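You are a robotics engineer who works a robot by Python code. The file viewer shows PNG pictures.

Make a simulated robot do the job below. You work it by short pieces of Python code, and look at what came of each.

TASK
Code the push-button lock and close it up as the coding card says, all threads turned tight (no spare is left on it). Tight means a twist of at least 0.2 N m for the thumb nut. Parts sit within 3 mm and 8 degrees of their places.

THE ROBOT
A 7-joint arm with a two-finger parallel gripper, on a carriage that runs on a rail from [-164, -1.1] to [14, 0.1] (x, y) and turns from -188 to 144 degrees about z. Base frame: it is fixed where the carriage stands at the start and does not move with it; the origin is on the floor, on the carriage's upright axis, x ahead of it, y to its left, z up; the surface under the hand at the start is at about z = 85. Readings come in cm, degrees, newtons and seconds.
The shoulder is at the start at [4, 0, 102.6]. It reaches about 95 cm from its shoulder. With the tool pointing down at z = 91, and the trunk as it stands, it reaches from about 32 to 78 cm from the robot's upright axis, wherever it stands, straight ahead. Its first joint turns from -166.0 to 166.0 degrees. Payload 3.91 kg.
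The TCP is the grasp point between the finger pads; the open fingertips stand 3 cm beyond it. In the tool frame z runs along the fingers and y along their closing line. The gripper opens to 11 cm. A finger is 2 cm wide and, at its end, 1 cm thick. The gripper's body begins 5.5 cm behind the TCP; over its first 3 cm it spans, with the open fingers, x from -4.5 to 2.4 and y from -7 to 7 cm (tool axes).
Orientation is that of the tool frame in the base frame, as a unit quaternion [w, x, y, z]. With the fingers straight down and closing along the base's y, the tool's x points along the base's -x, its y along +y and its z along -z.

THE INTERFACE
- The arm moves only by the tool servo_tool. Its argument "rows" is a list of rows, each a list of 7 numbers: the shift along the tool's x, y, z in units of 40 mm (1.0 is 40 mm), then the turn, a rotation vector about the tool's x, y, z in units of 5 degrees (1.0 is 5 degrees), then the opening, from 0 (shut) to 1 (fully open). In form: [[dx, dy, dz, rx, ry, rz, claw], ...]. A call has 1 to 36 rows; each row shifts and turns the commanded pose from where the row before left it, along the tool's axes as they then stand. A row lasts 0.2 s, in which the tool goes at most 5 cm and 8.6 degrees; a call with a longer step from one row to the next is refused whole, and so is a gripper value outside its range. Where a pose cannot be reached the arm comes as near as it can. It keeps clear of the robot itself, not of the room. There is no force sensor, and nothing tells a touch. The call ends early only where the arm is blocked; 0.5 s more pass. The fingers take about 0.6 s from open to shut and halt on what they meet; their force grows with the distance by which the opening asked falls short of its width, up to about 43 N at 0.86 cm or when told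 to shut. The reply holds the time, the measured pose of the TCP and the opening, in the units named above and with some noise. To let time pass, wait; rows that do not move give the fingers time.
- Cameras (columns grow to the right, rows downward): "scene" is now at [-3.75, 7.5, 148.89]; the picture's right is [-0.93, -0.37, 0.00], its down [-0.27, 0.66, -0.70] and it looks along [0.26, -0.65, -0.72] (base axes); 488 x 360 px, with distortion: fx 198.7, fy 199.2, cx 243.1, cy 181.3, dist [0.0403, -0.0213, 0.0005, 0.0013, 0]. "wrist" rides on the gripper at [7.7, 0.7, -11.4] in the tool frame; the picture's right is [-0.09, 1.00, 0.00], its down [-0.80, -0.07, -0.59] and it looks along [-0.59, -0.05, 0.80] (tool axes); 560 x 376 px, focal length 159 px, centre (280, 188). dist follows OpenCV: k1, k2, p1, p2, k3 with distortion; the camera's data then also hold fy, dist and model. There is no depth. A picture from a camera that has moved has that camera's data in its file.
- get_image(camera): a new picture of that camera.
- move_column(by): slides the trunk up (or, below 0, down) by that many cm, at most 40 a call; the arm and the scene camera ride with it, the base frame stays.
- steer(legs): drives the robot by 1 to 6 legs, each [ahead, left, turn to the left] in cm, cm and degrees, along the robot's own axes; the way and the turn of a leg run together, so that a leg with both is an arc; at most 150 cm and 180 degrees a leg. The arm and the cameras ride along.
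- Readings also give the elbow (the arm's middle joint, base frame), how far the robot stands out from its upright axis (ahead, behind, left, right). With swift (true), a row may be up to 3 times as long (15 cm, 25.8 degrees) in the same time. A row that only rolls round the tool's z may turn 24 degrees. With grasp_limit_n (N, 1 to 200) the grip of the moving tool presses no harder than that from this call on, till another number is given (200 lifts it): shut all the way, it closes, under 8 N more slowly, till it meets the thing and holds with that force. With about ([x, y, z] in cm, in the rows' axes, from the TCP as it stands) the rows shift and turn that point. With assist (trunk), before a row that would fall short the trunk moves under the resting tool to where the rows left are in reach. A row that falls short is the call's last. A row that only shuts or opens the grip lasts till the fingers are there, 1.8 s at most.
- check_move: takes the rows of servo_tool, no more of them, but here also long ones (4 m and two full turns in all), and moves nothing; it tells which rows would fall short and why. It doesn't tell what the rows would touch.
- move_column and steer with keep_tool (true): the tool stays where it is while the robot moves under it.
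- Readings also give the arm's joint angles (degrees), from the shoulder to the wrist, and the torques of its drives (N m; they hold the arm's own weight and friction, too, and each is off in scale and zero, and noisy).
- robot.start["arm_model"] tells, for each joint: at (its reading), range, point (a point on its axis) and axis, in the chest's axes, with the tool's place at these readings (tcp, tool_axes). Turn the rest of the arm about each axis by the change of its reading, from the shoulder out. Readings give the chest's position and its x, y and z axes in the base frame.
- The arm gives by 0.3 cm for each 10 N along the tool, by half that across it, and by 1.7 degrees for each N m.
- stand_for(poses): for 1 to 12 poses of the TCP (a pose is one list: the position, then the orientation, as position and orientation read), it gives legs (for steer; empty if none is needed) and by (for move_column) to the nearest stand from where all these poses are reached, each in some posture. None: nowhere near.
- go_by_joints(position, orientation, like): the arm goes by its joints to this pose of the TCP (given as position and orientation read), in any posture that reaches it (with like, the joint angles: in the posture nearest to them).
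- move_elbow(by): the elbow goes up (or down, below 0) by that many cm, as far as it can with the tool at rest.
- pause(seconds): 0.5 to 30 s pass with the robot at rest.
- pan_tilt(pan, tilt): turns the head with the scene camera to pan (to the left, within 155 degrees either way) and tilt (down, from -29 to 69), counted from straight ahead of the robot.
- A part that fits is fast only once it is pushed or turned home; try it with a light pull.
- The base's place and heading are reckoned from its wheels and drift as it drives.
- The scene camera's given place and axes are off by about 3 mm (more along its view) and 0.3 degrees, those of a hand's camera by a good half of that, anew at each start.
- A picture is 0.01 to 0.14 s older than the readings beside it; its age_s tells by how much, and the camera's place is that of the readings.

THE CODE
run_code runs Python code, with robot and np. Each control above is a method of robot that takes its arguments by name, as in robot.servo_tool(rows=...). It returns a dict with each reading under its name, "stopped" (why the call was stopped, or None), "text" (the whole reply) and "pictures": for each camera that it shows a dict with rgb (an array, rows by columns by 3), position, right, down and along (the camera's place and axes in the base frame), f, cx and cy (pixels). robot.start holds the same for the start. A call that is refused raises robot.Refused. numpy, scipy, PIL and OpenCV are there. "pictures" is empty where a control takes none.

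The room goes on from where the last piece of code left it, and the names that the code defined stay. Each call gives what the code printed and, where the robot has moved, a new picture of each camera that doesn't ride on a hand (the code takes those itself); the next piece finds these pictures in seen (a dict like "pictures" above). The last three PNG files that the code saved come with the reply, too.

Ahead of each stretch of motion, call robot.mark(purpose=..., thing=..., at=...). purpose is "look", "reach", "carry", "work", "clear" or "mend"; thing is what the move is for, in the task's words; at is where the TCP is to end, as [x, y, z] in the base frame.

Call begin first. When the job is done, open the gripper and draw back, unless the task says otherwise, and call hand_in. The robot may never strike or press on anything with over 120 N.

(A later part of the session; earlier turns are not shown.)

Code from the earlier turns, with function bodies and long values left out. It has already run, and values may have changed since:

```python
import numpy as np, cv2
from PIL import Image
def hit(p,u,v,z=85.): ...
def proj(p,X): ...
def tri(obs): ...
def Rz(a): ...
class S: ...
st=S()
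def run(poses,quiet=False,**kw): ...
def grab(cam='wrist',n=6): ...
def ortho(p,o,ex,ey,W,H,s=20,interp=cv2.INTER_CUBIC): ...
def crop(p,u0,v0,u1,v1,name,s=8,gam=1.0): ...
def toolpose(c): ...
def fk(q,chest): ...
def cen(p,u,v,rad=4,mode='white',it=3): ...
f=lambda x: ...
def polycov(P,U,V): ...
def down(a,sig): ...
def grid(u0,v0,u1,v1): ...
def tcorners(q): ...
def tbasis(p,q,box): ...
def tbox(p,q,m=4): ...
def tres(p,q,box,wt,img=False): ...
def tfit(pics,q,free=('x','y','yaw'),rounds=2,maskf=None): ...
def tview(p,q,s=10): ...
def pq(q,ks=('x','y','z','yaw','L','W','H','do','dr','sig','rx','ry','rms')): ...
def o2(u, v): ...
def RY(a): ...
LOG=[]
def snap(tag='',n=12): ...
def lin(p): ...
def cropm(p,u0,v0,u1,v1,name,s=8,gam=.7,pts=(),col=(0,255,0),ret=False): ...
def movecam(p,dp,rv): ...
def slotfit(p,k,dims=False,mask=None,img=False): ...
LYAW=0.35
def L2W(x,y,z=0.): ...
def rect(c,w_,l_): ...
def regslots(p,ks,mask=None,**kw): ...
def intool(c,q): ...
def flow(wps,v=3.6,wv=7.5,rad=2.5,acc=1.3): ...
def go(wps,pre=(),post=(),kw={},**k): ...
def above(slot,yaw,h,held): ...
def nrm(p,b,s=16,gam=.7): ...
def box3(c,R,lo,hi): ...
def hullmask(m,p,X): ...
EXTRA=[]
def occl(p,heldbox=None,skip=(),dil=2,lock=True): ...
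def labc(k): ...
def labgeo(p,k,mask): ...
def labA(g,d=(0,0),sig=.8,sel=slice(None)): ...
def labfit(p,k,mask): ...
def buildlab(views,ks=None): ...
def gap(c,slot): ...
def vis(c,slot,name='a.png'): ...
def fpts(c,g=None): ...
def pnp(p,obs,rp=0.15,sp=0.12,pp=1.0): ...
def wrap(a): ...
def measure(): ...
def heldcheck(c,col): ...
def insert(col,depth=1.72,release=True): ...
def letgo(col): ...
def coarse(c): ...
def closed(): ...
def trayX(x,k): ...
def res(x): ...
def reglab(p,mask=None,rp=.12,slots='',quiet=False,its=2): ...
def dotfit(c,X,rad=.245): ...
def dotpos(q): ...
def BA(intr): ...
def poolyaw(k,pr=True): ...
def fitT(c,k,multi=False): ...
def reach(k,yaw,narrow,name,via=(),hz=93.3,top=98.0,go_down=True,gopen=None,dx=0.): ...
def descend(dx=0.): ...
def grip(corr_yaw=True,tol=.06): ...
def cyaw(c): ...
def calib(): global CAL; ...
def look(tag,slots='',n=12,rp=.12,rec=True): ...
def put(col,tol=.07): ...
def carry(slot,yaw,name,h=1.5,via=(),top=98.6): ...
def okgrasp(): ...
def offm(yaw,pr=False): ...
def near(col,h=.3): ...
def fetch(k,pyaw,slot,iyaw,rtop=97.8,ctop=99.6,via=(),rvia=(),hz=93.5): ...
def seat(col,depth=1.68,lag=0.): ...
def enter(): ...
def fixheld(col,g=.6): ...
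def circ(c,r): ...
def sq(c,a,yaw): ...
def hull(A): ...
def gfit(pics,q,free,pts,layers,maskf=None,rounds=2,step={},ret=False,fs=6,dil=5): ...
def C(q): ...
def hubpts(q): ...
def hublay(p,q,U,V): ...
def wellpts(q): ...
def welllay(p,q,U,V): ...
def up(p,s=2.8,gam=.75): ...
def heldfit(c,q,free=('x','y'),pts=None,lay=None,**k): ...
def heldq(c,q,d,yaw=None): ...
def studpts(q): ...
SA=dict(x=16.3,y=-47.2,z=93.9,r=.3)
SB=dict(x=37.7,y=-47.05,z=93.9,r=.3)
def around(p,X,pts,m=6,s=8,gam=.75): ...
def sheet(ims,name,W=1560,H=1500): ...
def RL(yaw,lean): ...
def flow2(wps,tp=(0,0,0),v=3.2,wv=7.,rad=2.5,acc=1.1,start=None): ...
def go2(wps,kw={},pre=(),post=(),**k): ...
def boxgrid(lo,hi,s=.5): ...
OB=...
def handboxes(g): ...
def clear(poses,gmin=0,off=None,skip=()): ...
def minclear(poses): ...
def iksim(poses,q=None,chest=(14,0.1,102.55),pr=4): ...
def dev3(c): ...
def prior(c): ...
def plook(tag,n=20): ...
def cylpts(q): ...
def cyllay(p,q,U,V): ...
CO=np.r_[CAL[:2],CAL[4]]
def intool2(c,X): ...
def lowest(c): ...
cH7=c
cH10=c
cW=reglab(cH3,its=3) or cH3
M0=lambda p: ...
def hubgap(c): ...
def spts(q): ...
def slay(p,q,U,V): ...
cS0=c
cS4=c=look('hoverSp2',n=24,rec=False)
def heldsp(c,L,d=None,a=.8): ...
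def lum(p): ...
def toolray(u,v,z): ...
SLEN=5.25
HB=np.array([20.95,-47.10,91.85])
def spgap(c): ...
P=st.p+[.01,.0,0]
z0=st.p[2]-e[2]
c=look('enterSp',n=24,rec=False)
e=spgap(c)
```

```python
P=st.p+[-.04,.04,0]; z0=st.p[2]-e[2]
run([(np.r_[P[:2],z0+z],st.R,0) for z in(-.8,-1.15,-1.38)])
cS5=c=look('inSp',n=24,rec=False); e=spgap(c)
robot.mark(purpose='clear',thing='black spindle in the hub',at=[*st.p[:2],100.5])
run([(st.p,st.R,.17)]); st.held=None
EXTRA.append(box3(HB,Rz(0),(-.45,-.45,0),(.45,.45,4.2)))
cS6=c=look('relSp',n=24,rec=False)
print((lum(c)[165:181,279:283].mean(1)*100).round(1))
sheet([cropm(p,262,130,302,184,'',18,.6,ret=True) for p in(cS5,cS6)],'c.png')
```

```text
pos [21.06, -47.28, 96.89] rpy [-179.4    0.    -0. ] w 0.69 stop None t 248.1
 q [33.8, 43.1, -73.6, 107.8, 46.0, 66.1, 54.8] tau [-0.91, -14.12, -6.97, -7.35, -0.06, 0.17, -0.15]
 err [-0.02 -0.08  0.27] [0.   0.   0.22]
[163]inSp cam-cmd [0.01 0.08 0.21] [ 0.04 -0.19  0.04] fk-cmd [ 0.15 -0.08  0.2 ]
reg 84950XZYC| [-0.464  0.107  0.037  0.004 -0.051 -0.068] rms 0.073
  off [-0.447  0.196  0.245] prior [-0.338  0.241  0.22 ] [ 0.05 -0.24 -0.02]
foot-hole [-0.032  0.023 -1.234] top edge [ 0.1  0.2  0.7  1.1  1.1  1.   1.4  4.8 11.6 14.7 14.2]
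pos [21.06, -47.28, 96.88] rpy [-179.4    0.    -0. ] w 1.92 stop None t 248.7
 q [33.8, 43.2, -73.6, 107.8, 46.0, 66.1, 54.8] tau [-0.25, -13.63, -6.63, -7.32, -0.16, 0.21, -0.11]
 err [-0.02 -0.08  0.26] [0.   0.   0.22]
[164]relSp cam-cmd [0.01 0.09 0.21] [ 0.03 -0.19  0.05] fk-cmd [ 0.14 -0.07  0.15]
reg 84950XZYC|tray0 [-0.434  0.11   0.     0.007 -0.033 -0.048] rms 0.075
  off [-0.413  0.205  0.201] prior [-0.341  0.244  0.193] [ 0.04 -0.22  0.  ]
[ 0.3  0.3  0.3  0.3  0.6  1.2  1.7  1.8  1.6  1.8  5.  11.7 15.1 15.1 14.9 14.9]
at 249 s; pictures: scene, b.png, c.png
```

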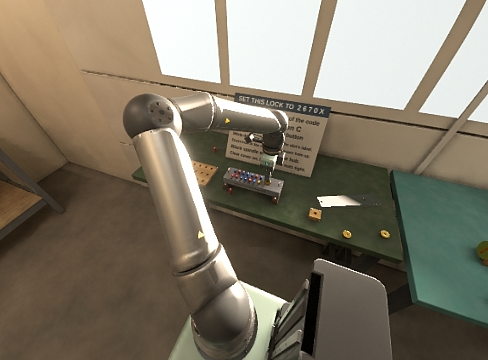

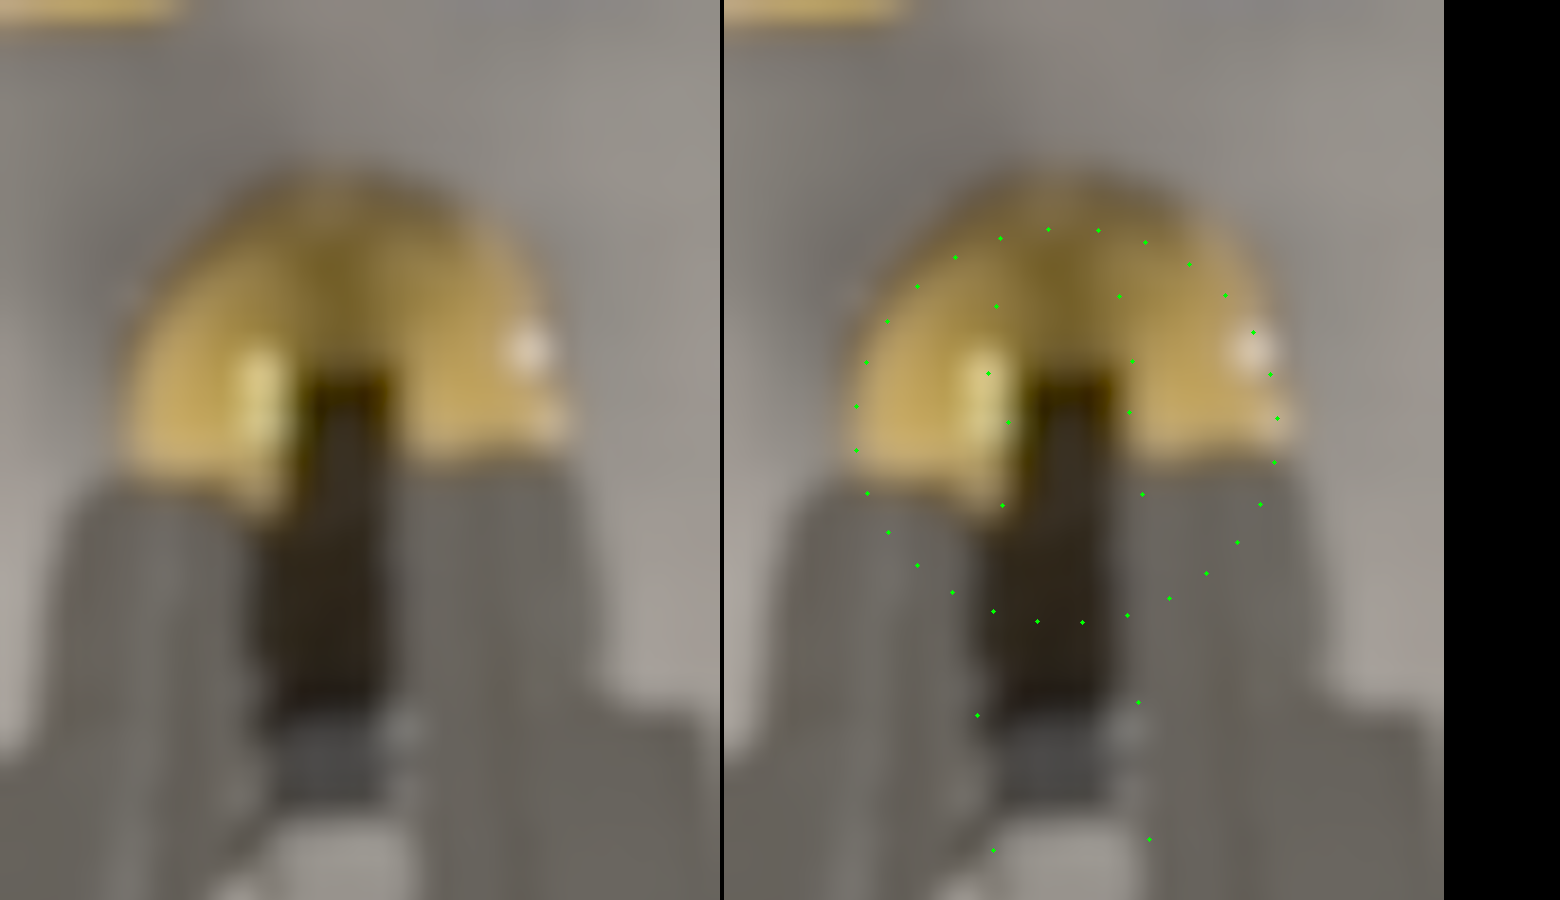

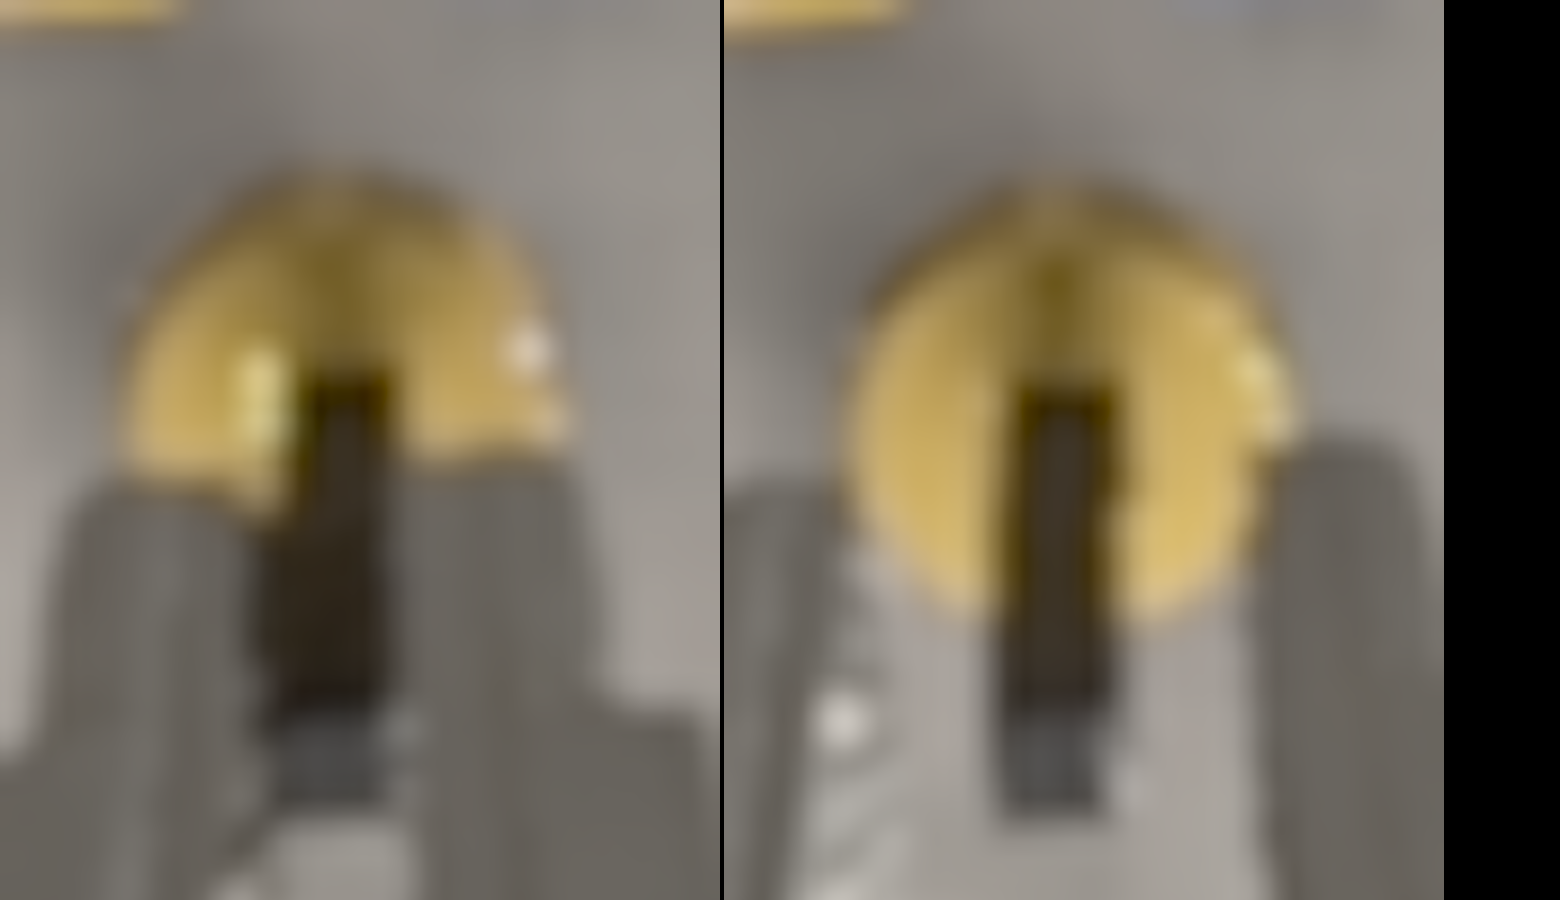

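```python
def cr(p,b,s,gam=.8,gain=1.,pts=()):
    o=dict(p); o['f32']=p['f32']*gain; return cropm(o,*b,'',s,gam,pts=pts,ret=True)
sc3=grab('scene',30)
sheet([cr(cH7,(160,155,350,195),8,.9,1.8),cr(LOG[145],(160,150,350,195),8,.9,1.8),cr(sc3,(310,185,385,215),20,.9,1.6)],'a.png')
sheet([cr(LOG[46],(45,148,155,232),7,.9,1.7),cr(LOG[9],(55,135,165,225),7,.9,1.7),cr(LOG[7],(0,0,180,140),5,.9,1.5),cr(cH10,(120,190,220,260),6,.9,1.6)],'b.png')
```

```text
at 249 s; pictures: a.png, b.png
```

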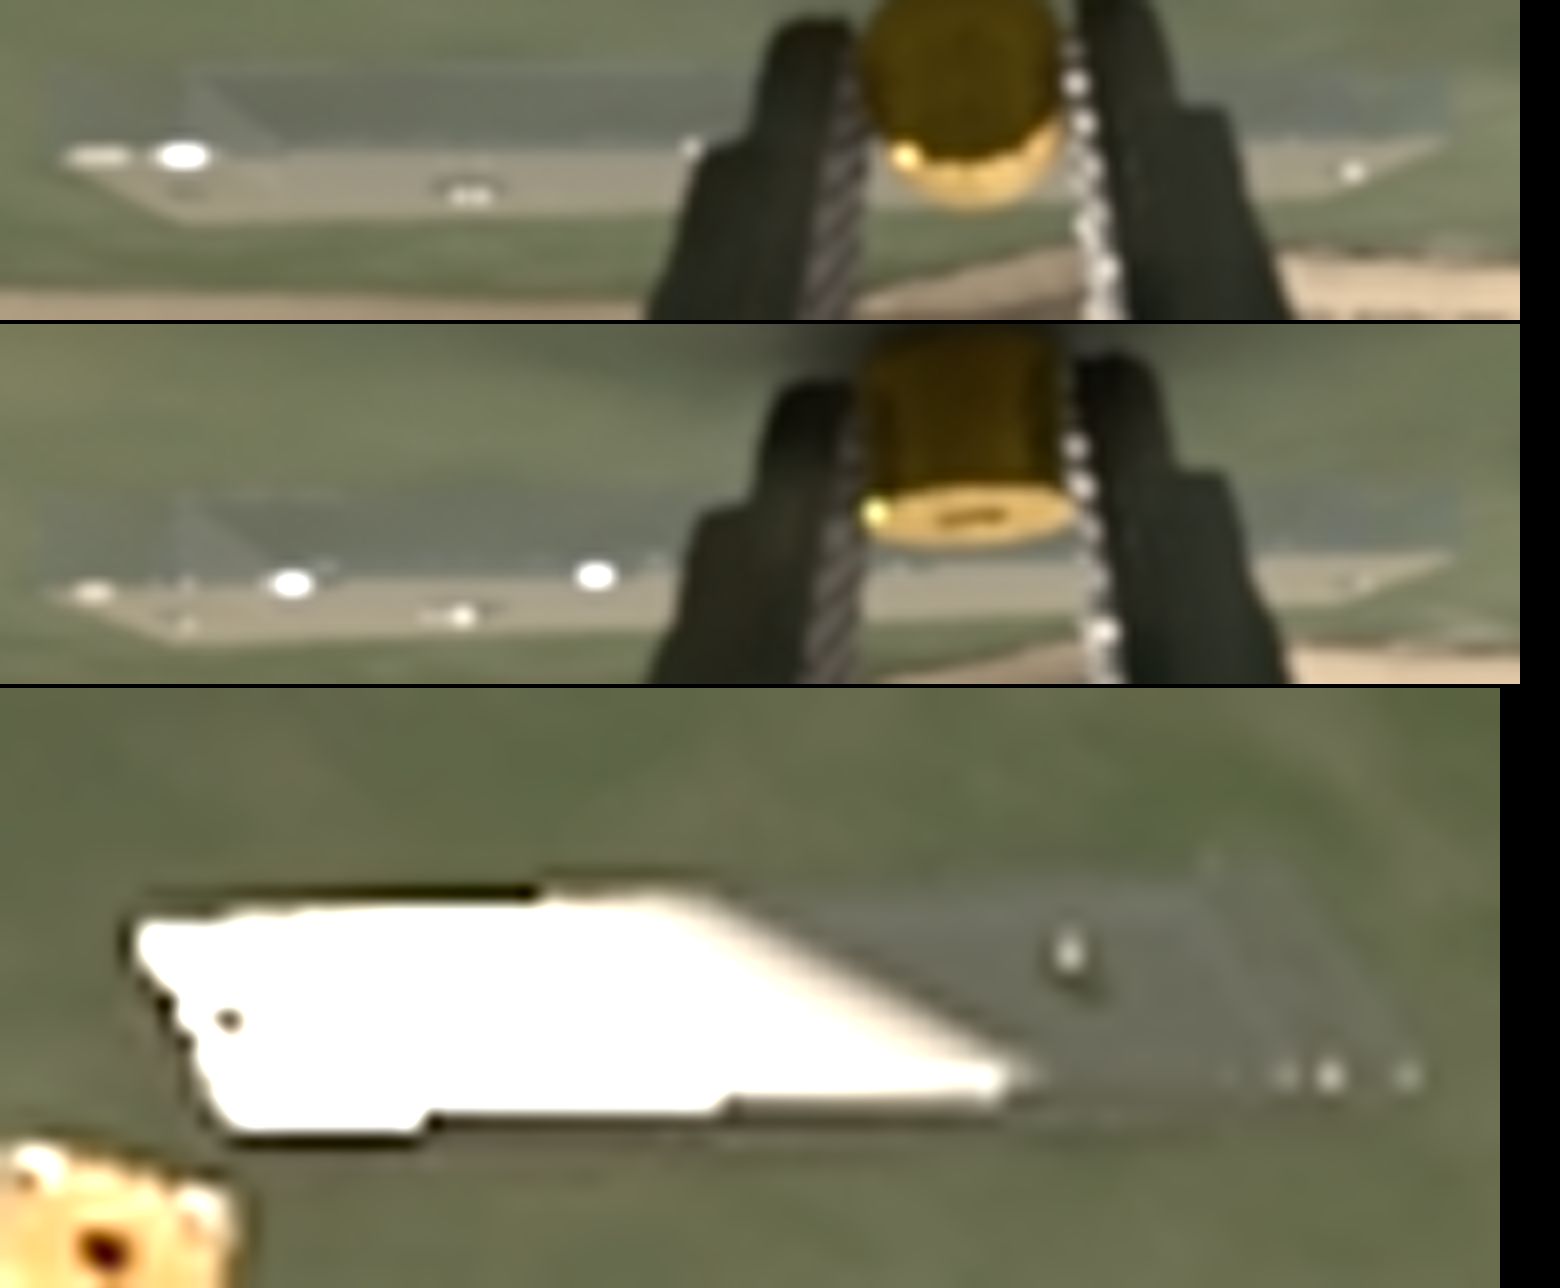

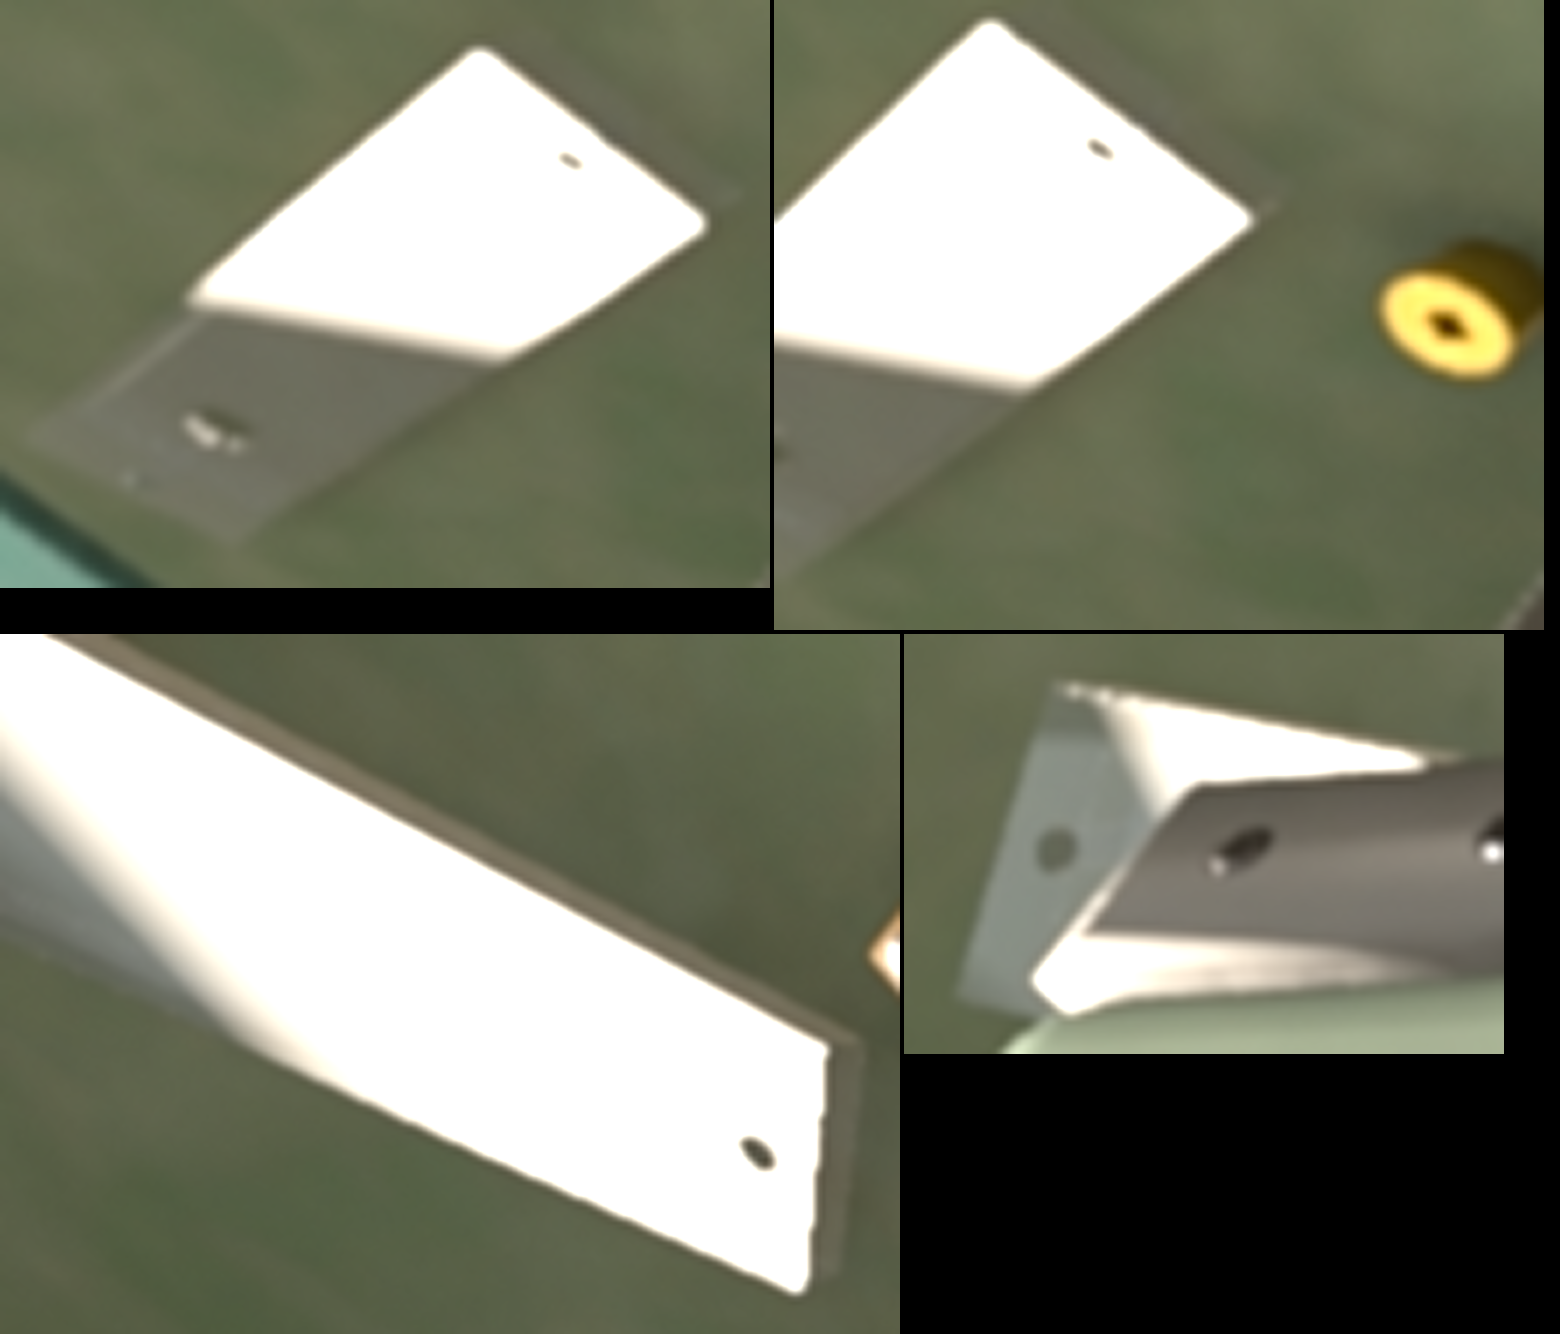

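```python
f28=lambda x,y:(x/2.8-.32,y/2.8-.32)
OBSC={'holeE':[(LOG[46],125.93,170.5),(LOG[7],150.9,103.3),(cS0,*f28(934,421)),(cH7,1346/8+159.5,170/8+154.5),(LOG[9],(1100-774)/7+54.5,149/7+134.5)],
'B':[(LOG[46],113.07,154.3),(LOG[7],165.2,82.1),(cS0,*f28(882,443)),(cH7,340.4,171.9)],
'A':[(LOG[46],145.5,179.5),(LOG[7],160.3,131.5),(cS0,*f28(983.5,375)),(cH7,324.5,179.3)],
'holeW':[(LOG[46],63.1,216.1),(cH10,144.83,225.5),(cH7,183/8+159.5,193/8+154.5)],
'big':[(LOG[46],75.5,208.9),(cH7,470/8+159.5,191/8+154.5),(LOG[145],463/8+159.5,(614-324)/8+149.5)],
'Cf':[(cH10,145,197.7),(cH7,166.4,174),(LOG[46],28/7+44.5,440/7+147.5)],
'Db':[(cH10,128.5,250),(cH7,182,182.6),(LOG[46],238/7+44.5,543/7+147.5)]}
CV={}
for k,o in OBSC.items():
    X,r=tri(o); CV[k]=X; print(k,X.round(2),r)
d=CV['holeE']-CV['holeW']; print(np.linalg.norm(d),np.degrees(np.arctan2(d[1],d[0])),np.linalg.norm(CV['big']-CV['holeW']),np.linalg.norm(CV['A']-CV['B']),np.linalg.norm(CV['Cf']-CV['Db']),np.linalg.norm(CV['Cf']-CV['B']))
for u,v in((145,197.7),(128.5,250),(144.83,225.5)): print(hit(cH10,u,v,86.55))
```

```text
holeE [ -1.03 -49.18  86.52] [array([ 0.71, -0.07]), array([ 0.24, -0.4 ]), array([-0.68,  0.74]), array([-0.36,  0.9 ]), array([ 0.91, -0.08])]
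B [ -1.5  -46.57  86.42] [array([0.05, 1.25]), array([-3.52, -2.09]), array([-2.3, -2.7]), array([-0.54,  0.18])]
A [  0.98 -51.22  86.4 ] [array([0.72, 0.19]), array([-0.6 , -0.46]), array([-0.14,  0.36]), array([0.37, 0.03])]
holeW [-20.56 -58.38  86.57] [array([1.56, 0.27]), array([ 0.27, -2.32]), array([0.28, 0.62])]
big [-16.44 -56.51  86.6 ] [array([ 0.24, -0.22]), array([-0.44,  0.59]), array([ 0.29, -0.29])]
Cf [-22.43 -56.63  86.45] [array([-0.03, -0.08]), array([-0.08,  0.22]), array([ 0.24, -0.1 ])]
Db [-20.3  -61.3   86.43] [array([-0.37, -0.57]), array([ 0.41, -0.3 ]), array([0.04, 0.25])]
21.57931892066634 25.211209570404655 4.52180757339894 5.272689637679203 5.130556231436509 23.21797498260066
[-22.335 -56.588  86.55 ]
[-20.153 -61.224  86.55 ]
[-20.439 -58.57   86.55 ]
at 249 s; pictures: none, as the robot has not moved
```

```python
SA.update(z=93.5,r=.35); SB.update(z=93.5,r=.35)
def vis_ok(p,X):
    A=proj(p,X); d=(X-p['position'])@p['along']
    return (d>3).all() and A[:,0].min()>8 and A[:,0].max()<550 and A[:,1].min()>6 and A[:,1].max()<195
for nm,S in(('A',SA),('B',SB)):
    print(nm,[(i,round(float(np.linalg.norm(p['position']-C(S))))) for i,p in enumerate(LOG) if p.get('reg') and vis_ok(p,studpts(S))])
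sheet([around(cW,studpts(SA),(),m=6,s=16),around(cW,studpts(SA),studpts(SA)[::2],m=6,s=16),around(reglab(LOG[136]) or LOG[136],studpts(SA),studpts(SA)[::2],m=6,s=12),around(LOG[12],studpts(SA),studpts(SA)[::2],m=6,s=16),around(LOG[22],studpts(SA),studpts(SA)[::2],m=6,s=16),around(LOG[32],studpts(SB),studpts(SB)[::2],m=6,s=16),around(LOG[22],studpts(SB),studpts(SB)[::2],m=6,s=16)],'a.png')
```

```text
A [(9, 20), (10, 19), (11, 17), (12, 17), (16, 22), (17, 21), (18, 21), (19, 21), (20, 20), (27, 25), (28, 25), (29, 25), (30, 24), (46, 20), (47, 19), (48, 19), (49, 19), (50, 18), (53, 16), (54, 14), (55, 14), (159, 23), (160, 20), (161, 20), (162, 20)]
B [(9, 20), (10, 19), (11, 18), (12, 17), (16, 20), (17, 19), (18, 19), (19, 19), (20, 18), (21, 18), (22, 18), (27, 18), (28, 17), (29, 17), (30, 16), (31, 15), (32, 15), (37, 18), (38, 17), (39, 17), (40, 17), (46, 22), (47, 21), (48, 21), (49, 21), (50, 21), (51, 20), (52, 20), (63, 16), (64, 13), (65, 13), (72, 12), (73, 9), (74, 9), (75, 9), (76, 18), (77, 17), (78, 17), (81, 15)]
reg XY|tray0 [ 0.12   0.085 -0.002 -0.001  0.028 -0.021] rms 0.037
at 249 s; pictures: a.png
```

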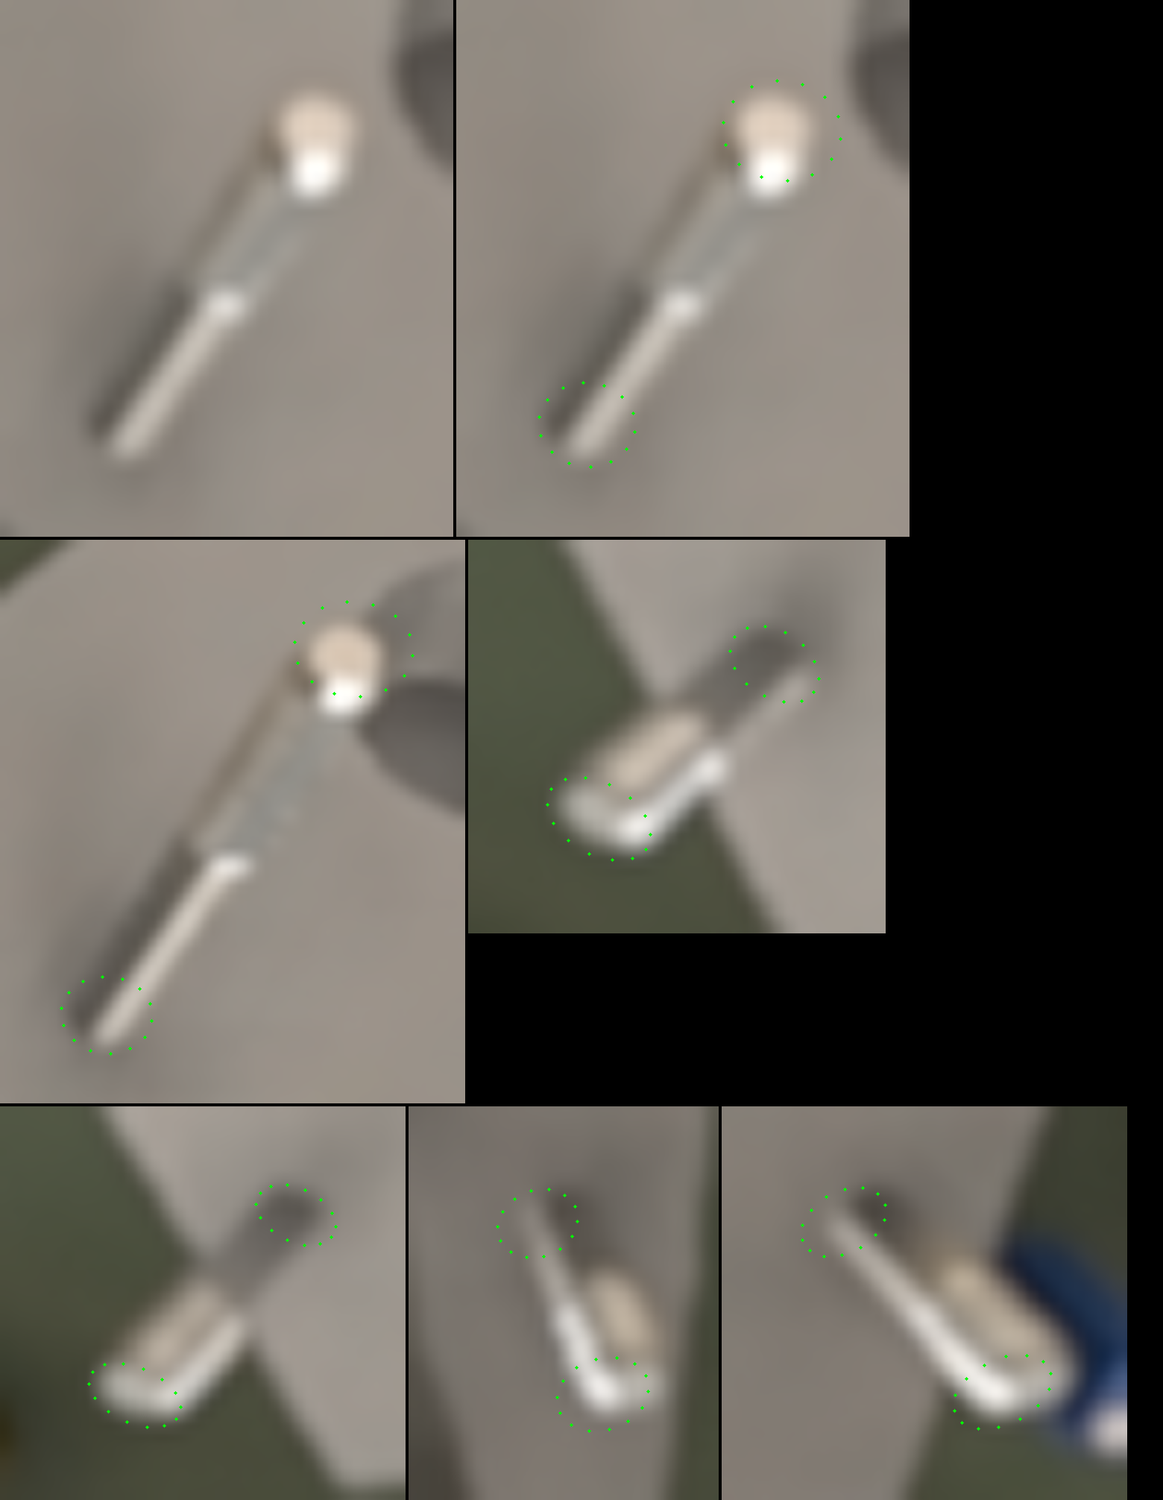

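```python
SA.update(r=.3); SB.update(x=37.8,y=-47.05,r=.3)
ims=[around(LOG[i],studpts(SB),studpts(SB)[::2],m=7,s=s) for i,s in((73,8),(72,10),(64,10),(78,14),(40,14),(32,14))]+[around(LOG[i],studpts(SA),studpts(SA)[::2],m=7,s=12) for i in(54,53,159)]
for p,k,r in((LOG[7],'holeE',.4),(cS0,'holeE',.4),(cH10,'holeW',.4),(LOG[46],'big',.8)):
    X=circ(hit(p,*[o[1:] for o in OBSC[k] if o[0] is p][0],86.5),r); ims.append(around(p,X,X[::2],m=5,s=14))
sheet(ims,'a.png'); print(L2W(8,0),L2W(-13.5,0))
```

```text
[ 37.8   -47.051  90.9  ] [ 16.3   -47.182  90.9  ]
at 249 s; pictures: a.png
```

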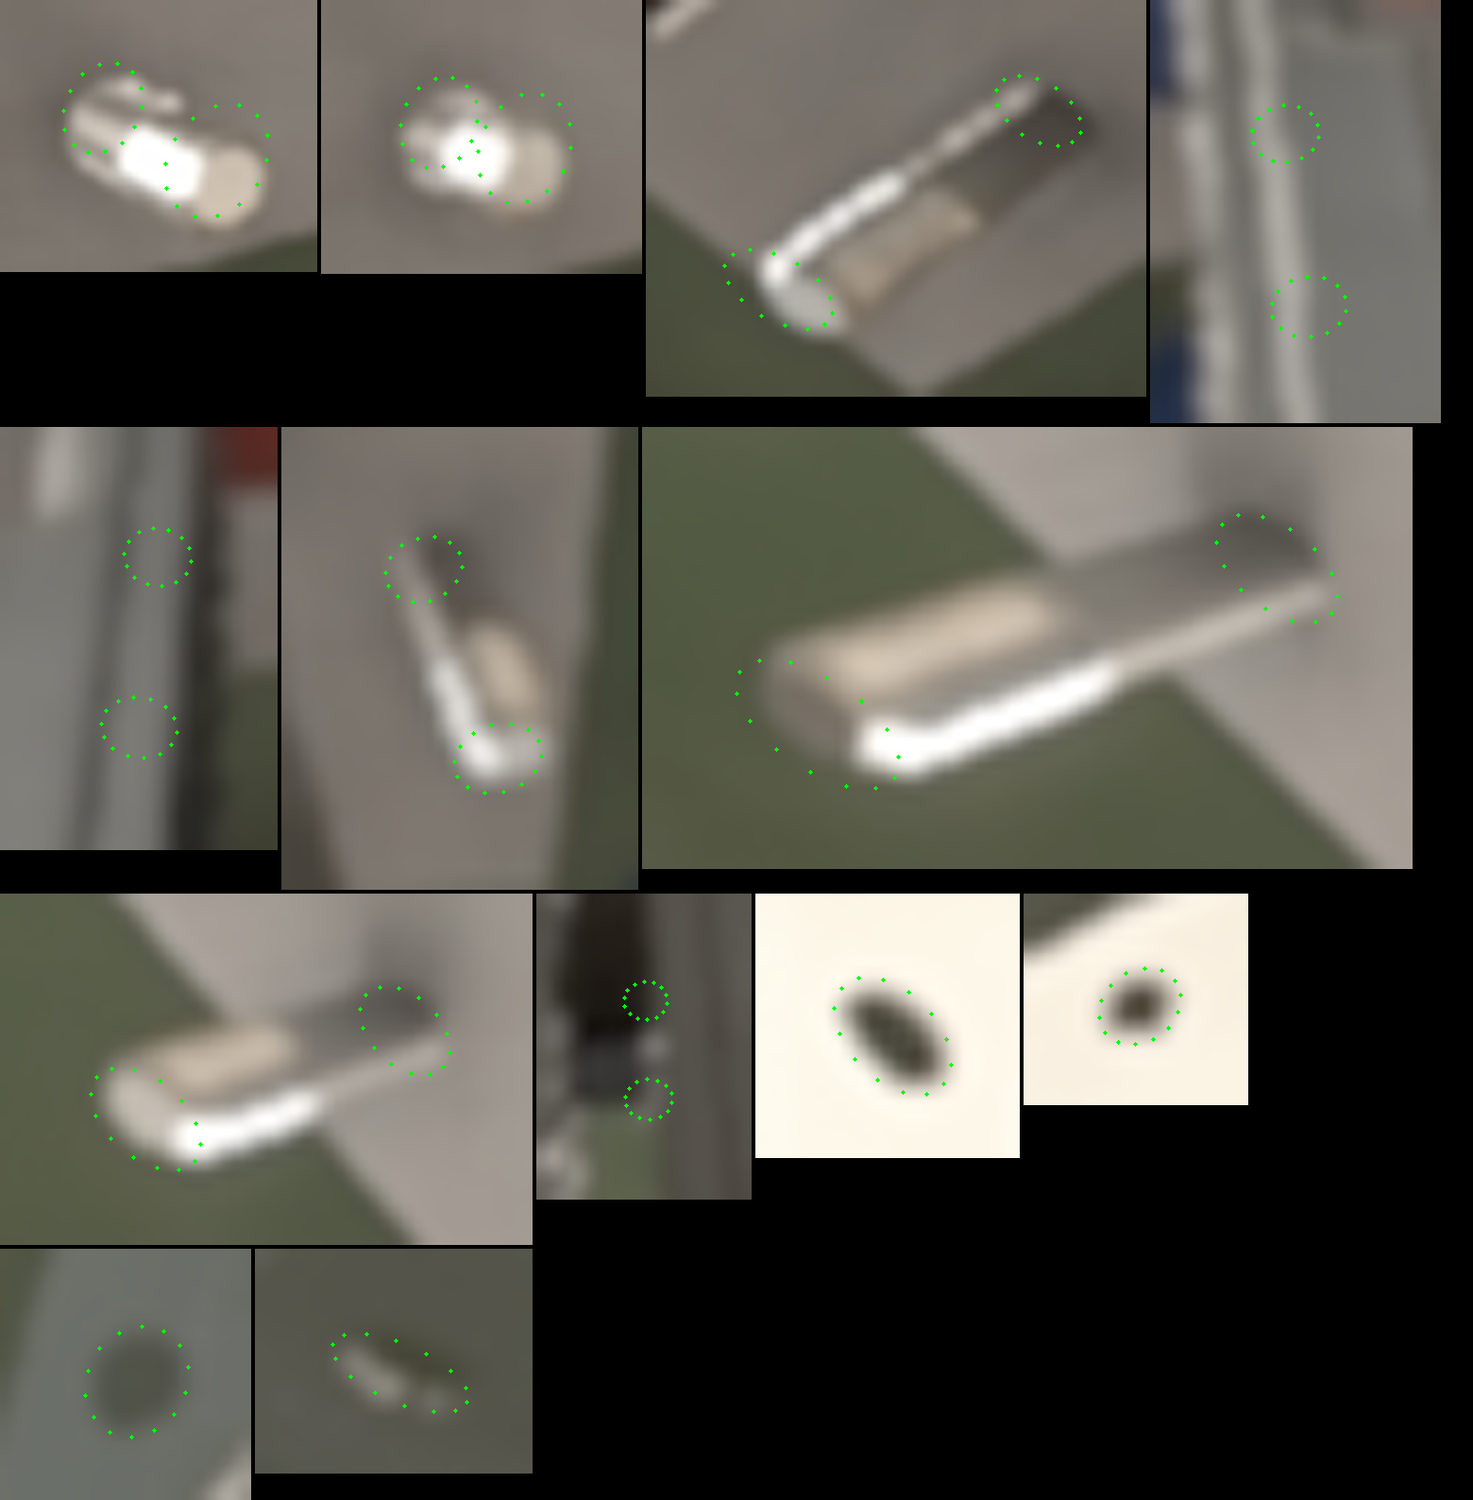

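```python
OB['spindle']=boxgrid((20.5,-47.55,91),(21.4,-46.65,96.),.4); OB['hub']=boxgrid((19.6,-48.45,90.9),(22.3,-45.75,91.9))
CC=np.array([-10.77,-53.8,86.5]); CY=25.3; yaw=CY-180
P=np.r_[CC[:2],91.2]-CO-np.array([0,-.15,.2])
robot.mark(purpose='reach',thing='clear cover',at=[*CC[:2],88.3])
wps=[(*st.p[:2],98.3,st.yaw,st.g),(*st.p[:2],100.6,st.yaw,st.g),(13,-48.7,100.4,-175,.3),(P[0]+2,P[1]+.4,95,yaw,.6),(*P,yaw,.6)]
ps,_=flow(wps); clear(ps)
go(wps)
cC0=c=plook('hoverCover',24)
Image.fromarray(up(c)).save('a.png')
```

```text
{'lock': (3.6, 6), 'tumb': (3.2, 6), 'studA': (3.1, 4), 'spindle': (0.4, 4), 'cover': (1.4, 6), 'hub': (2.6, 6), 'table_f': (3.2, 6)}
pos [-10.51, -53.9, 91.08] rpy [-154.2   -0.2    0.1] w 6.63 stop None t 252.1
 q [86.7, 55.7, -55.2, 79.3, 46.8, 69.1, 7.7] tau [-0.7, -20.78, -7.13, -7.2, -0.08, 0.14, -0.09]
 err [ 0.06 -0.03  0.09] [ 0.05 -0.22  0.47]
[165]hoverCover cam-cmd [ 0.01 -0.09  0.25] [-0.01 -0.21  0.37] fk-cmd [ 0.13 -0.13  0.2 ]
  prior off [-0.331  0.146  0.14 ] dev [ 0.09 -0.08  0.14]
at 252 s; pictures: scene, a.png
```

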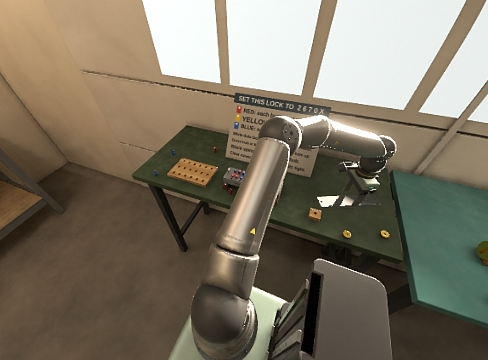

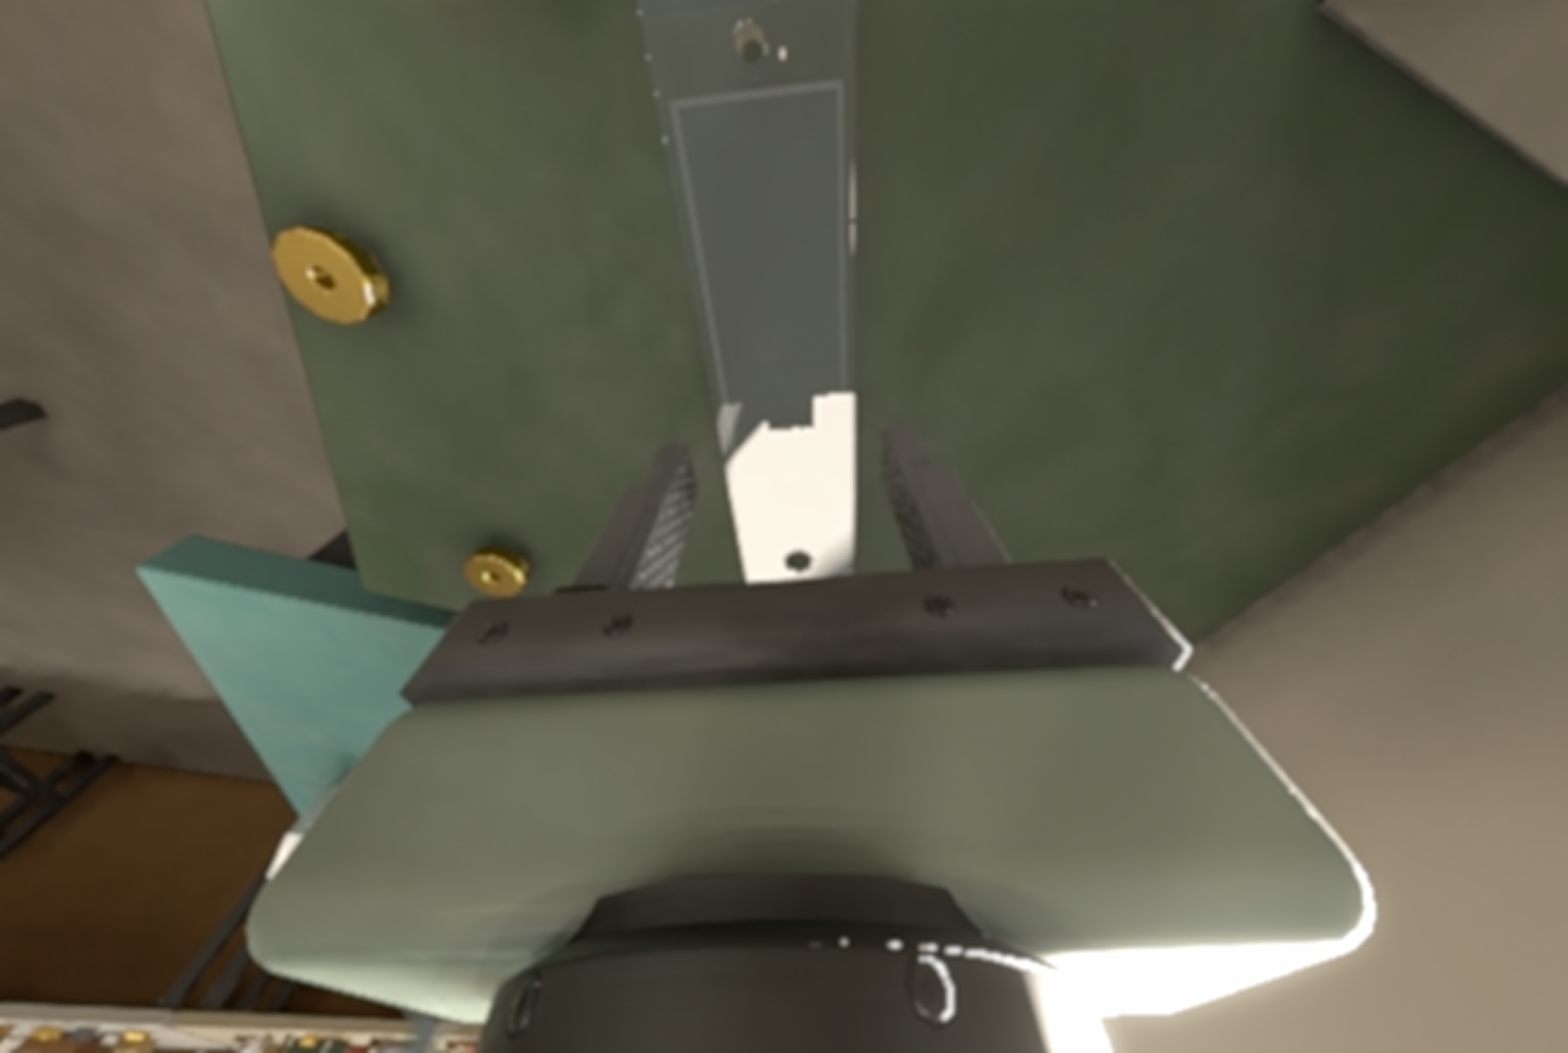

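```python
def covpts(q):
    R=Rz(q['yaw']); o=C(q); T_=lambda X:o+R.apply(np.atleast_2d(X))
    return dict(E=circ(T_([10.76,0,0])[0],.39),Eb=circ(T_([10.76,0,-1.45])[0],.39),big=circ(T_([-6.15,0,0])[0],.75),
      edge=T_([[x,s_*2.6,0] for x in np.arange(-7,11.7,1.) for s_ in(1,-1)]))
CQ=dict(x=CC[0],y=CC[1],z=86.5,yaw=CY)
c=cC0; print(hit(c,*f28(797.5,560.5),86.5),hit(c,*f28(752,48),86.5))
A=np.vstack([v[::2] if k!='edge' else v for k,v in covpts(CQ).items()])
sheet([cr(c,(220,0,315,50),16,.8,2.,A),cr(c,(245,135,320,210),9,.8,1.,A)],'a.png')
```

```text
[-16.372 -56.447  86.5  ] [ -1.122 -49.188  86.5  ]
at 252 s; pictures: a.png
```

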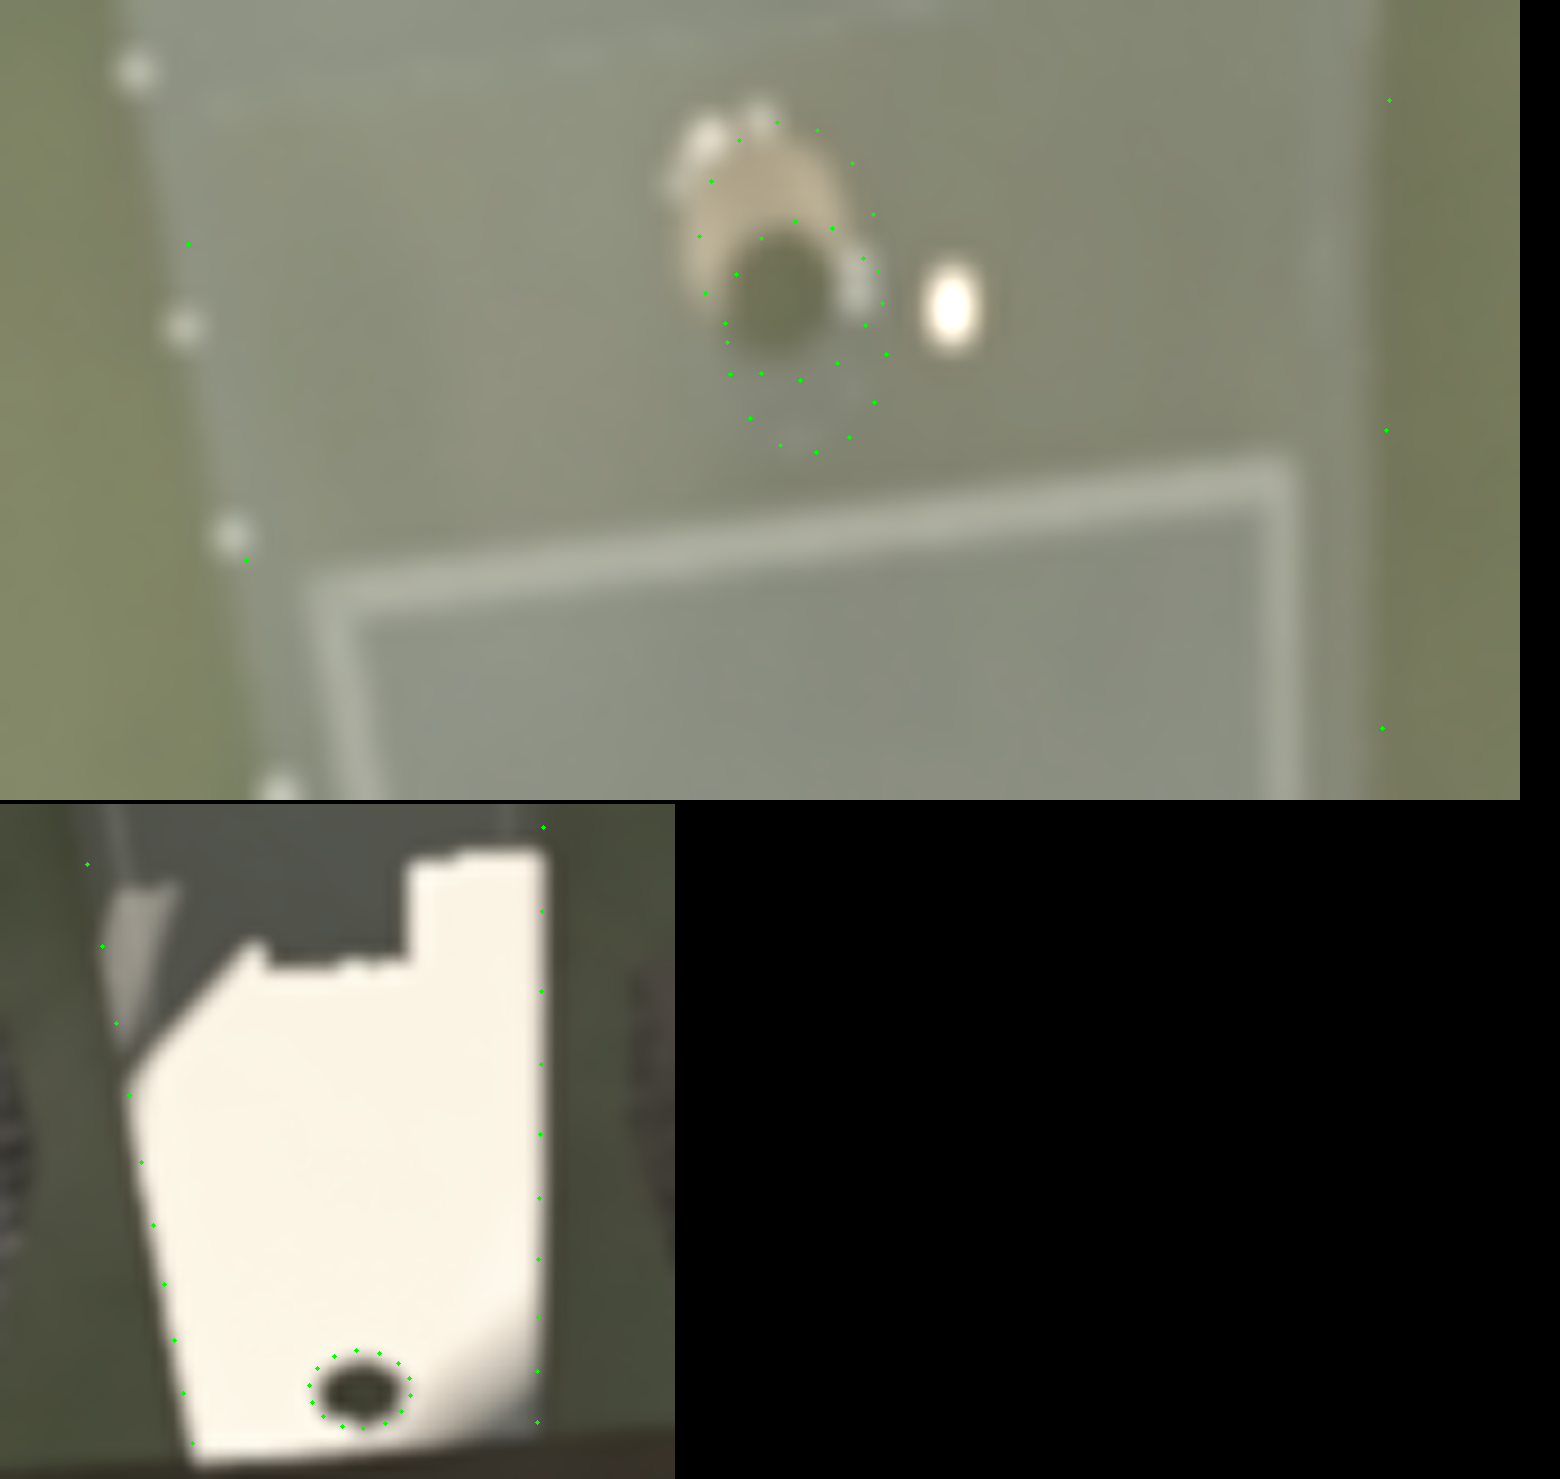

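```python
CQ.update(x=CC[0]-.012,y=CC[1]+.025,yaw=25.52)
TC=np.array([.193,.07,0])
d=intool2(cC0,C(CQ)); print(d)
P=st.p+st.R.apply(d-[-.9,0,1.8])+[0,-.03,0]; print(P)
go([(*P[:2],st.p[2]-1.2,st.yaw-.1,st.g),(*P,st.yaw-.1,st.g)],v=2,acc=.8)
cC1=c=plook('graspCover',24); print(intool2(c,C(CQ)))
A=np.vstack([v[::2] if k!='edge' else v for k,v in covpts(CQ).items()])
sheet([cr(c,(205,0,325,60),13,.8,2.,A),cr(c,(220,125,345,210),8,.8,1.3,A)],'a.png')
```

```text
[-0.125  0.018  4.63 ]
[ -9.859 -53.586  88.16 ]
pos [-9.89, -53.79, 88.34] rpy [-154.2   -0.1    0. ] w 6.63 stop None t 253.3
 q [85.6, 57.8, -54.9, 81.7, 49.4, 66.3, 6.2] tau [0.18, -21.32, -7.4, -6.9, -0.12, 0.1, -0.04]
 err [-0.03 -0.2   0.18] [ 0.02 -0.11  0.57]
[166]graspCover cam-cmd [-0.06 -0.15  0.2 ] [ 0.01 -0.24  0.42] fk-cmd [ 0.2  -0.25 -0.01]
  prior off [-0.336  0.018  0.086] dev [ 0.09 -0.22  0.08]
[-0.818 -0.14   1.744]
at 253 s; pictures: scene, a.png
```

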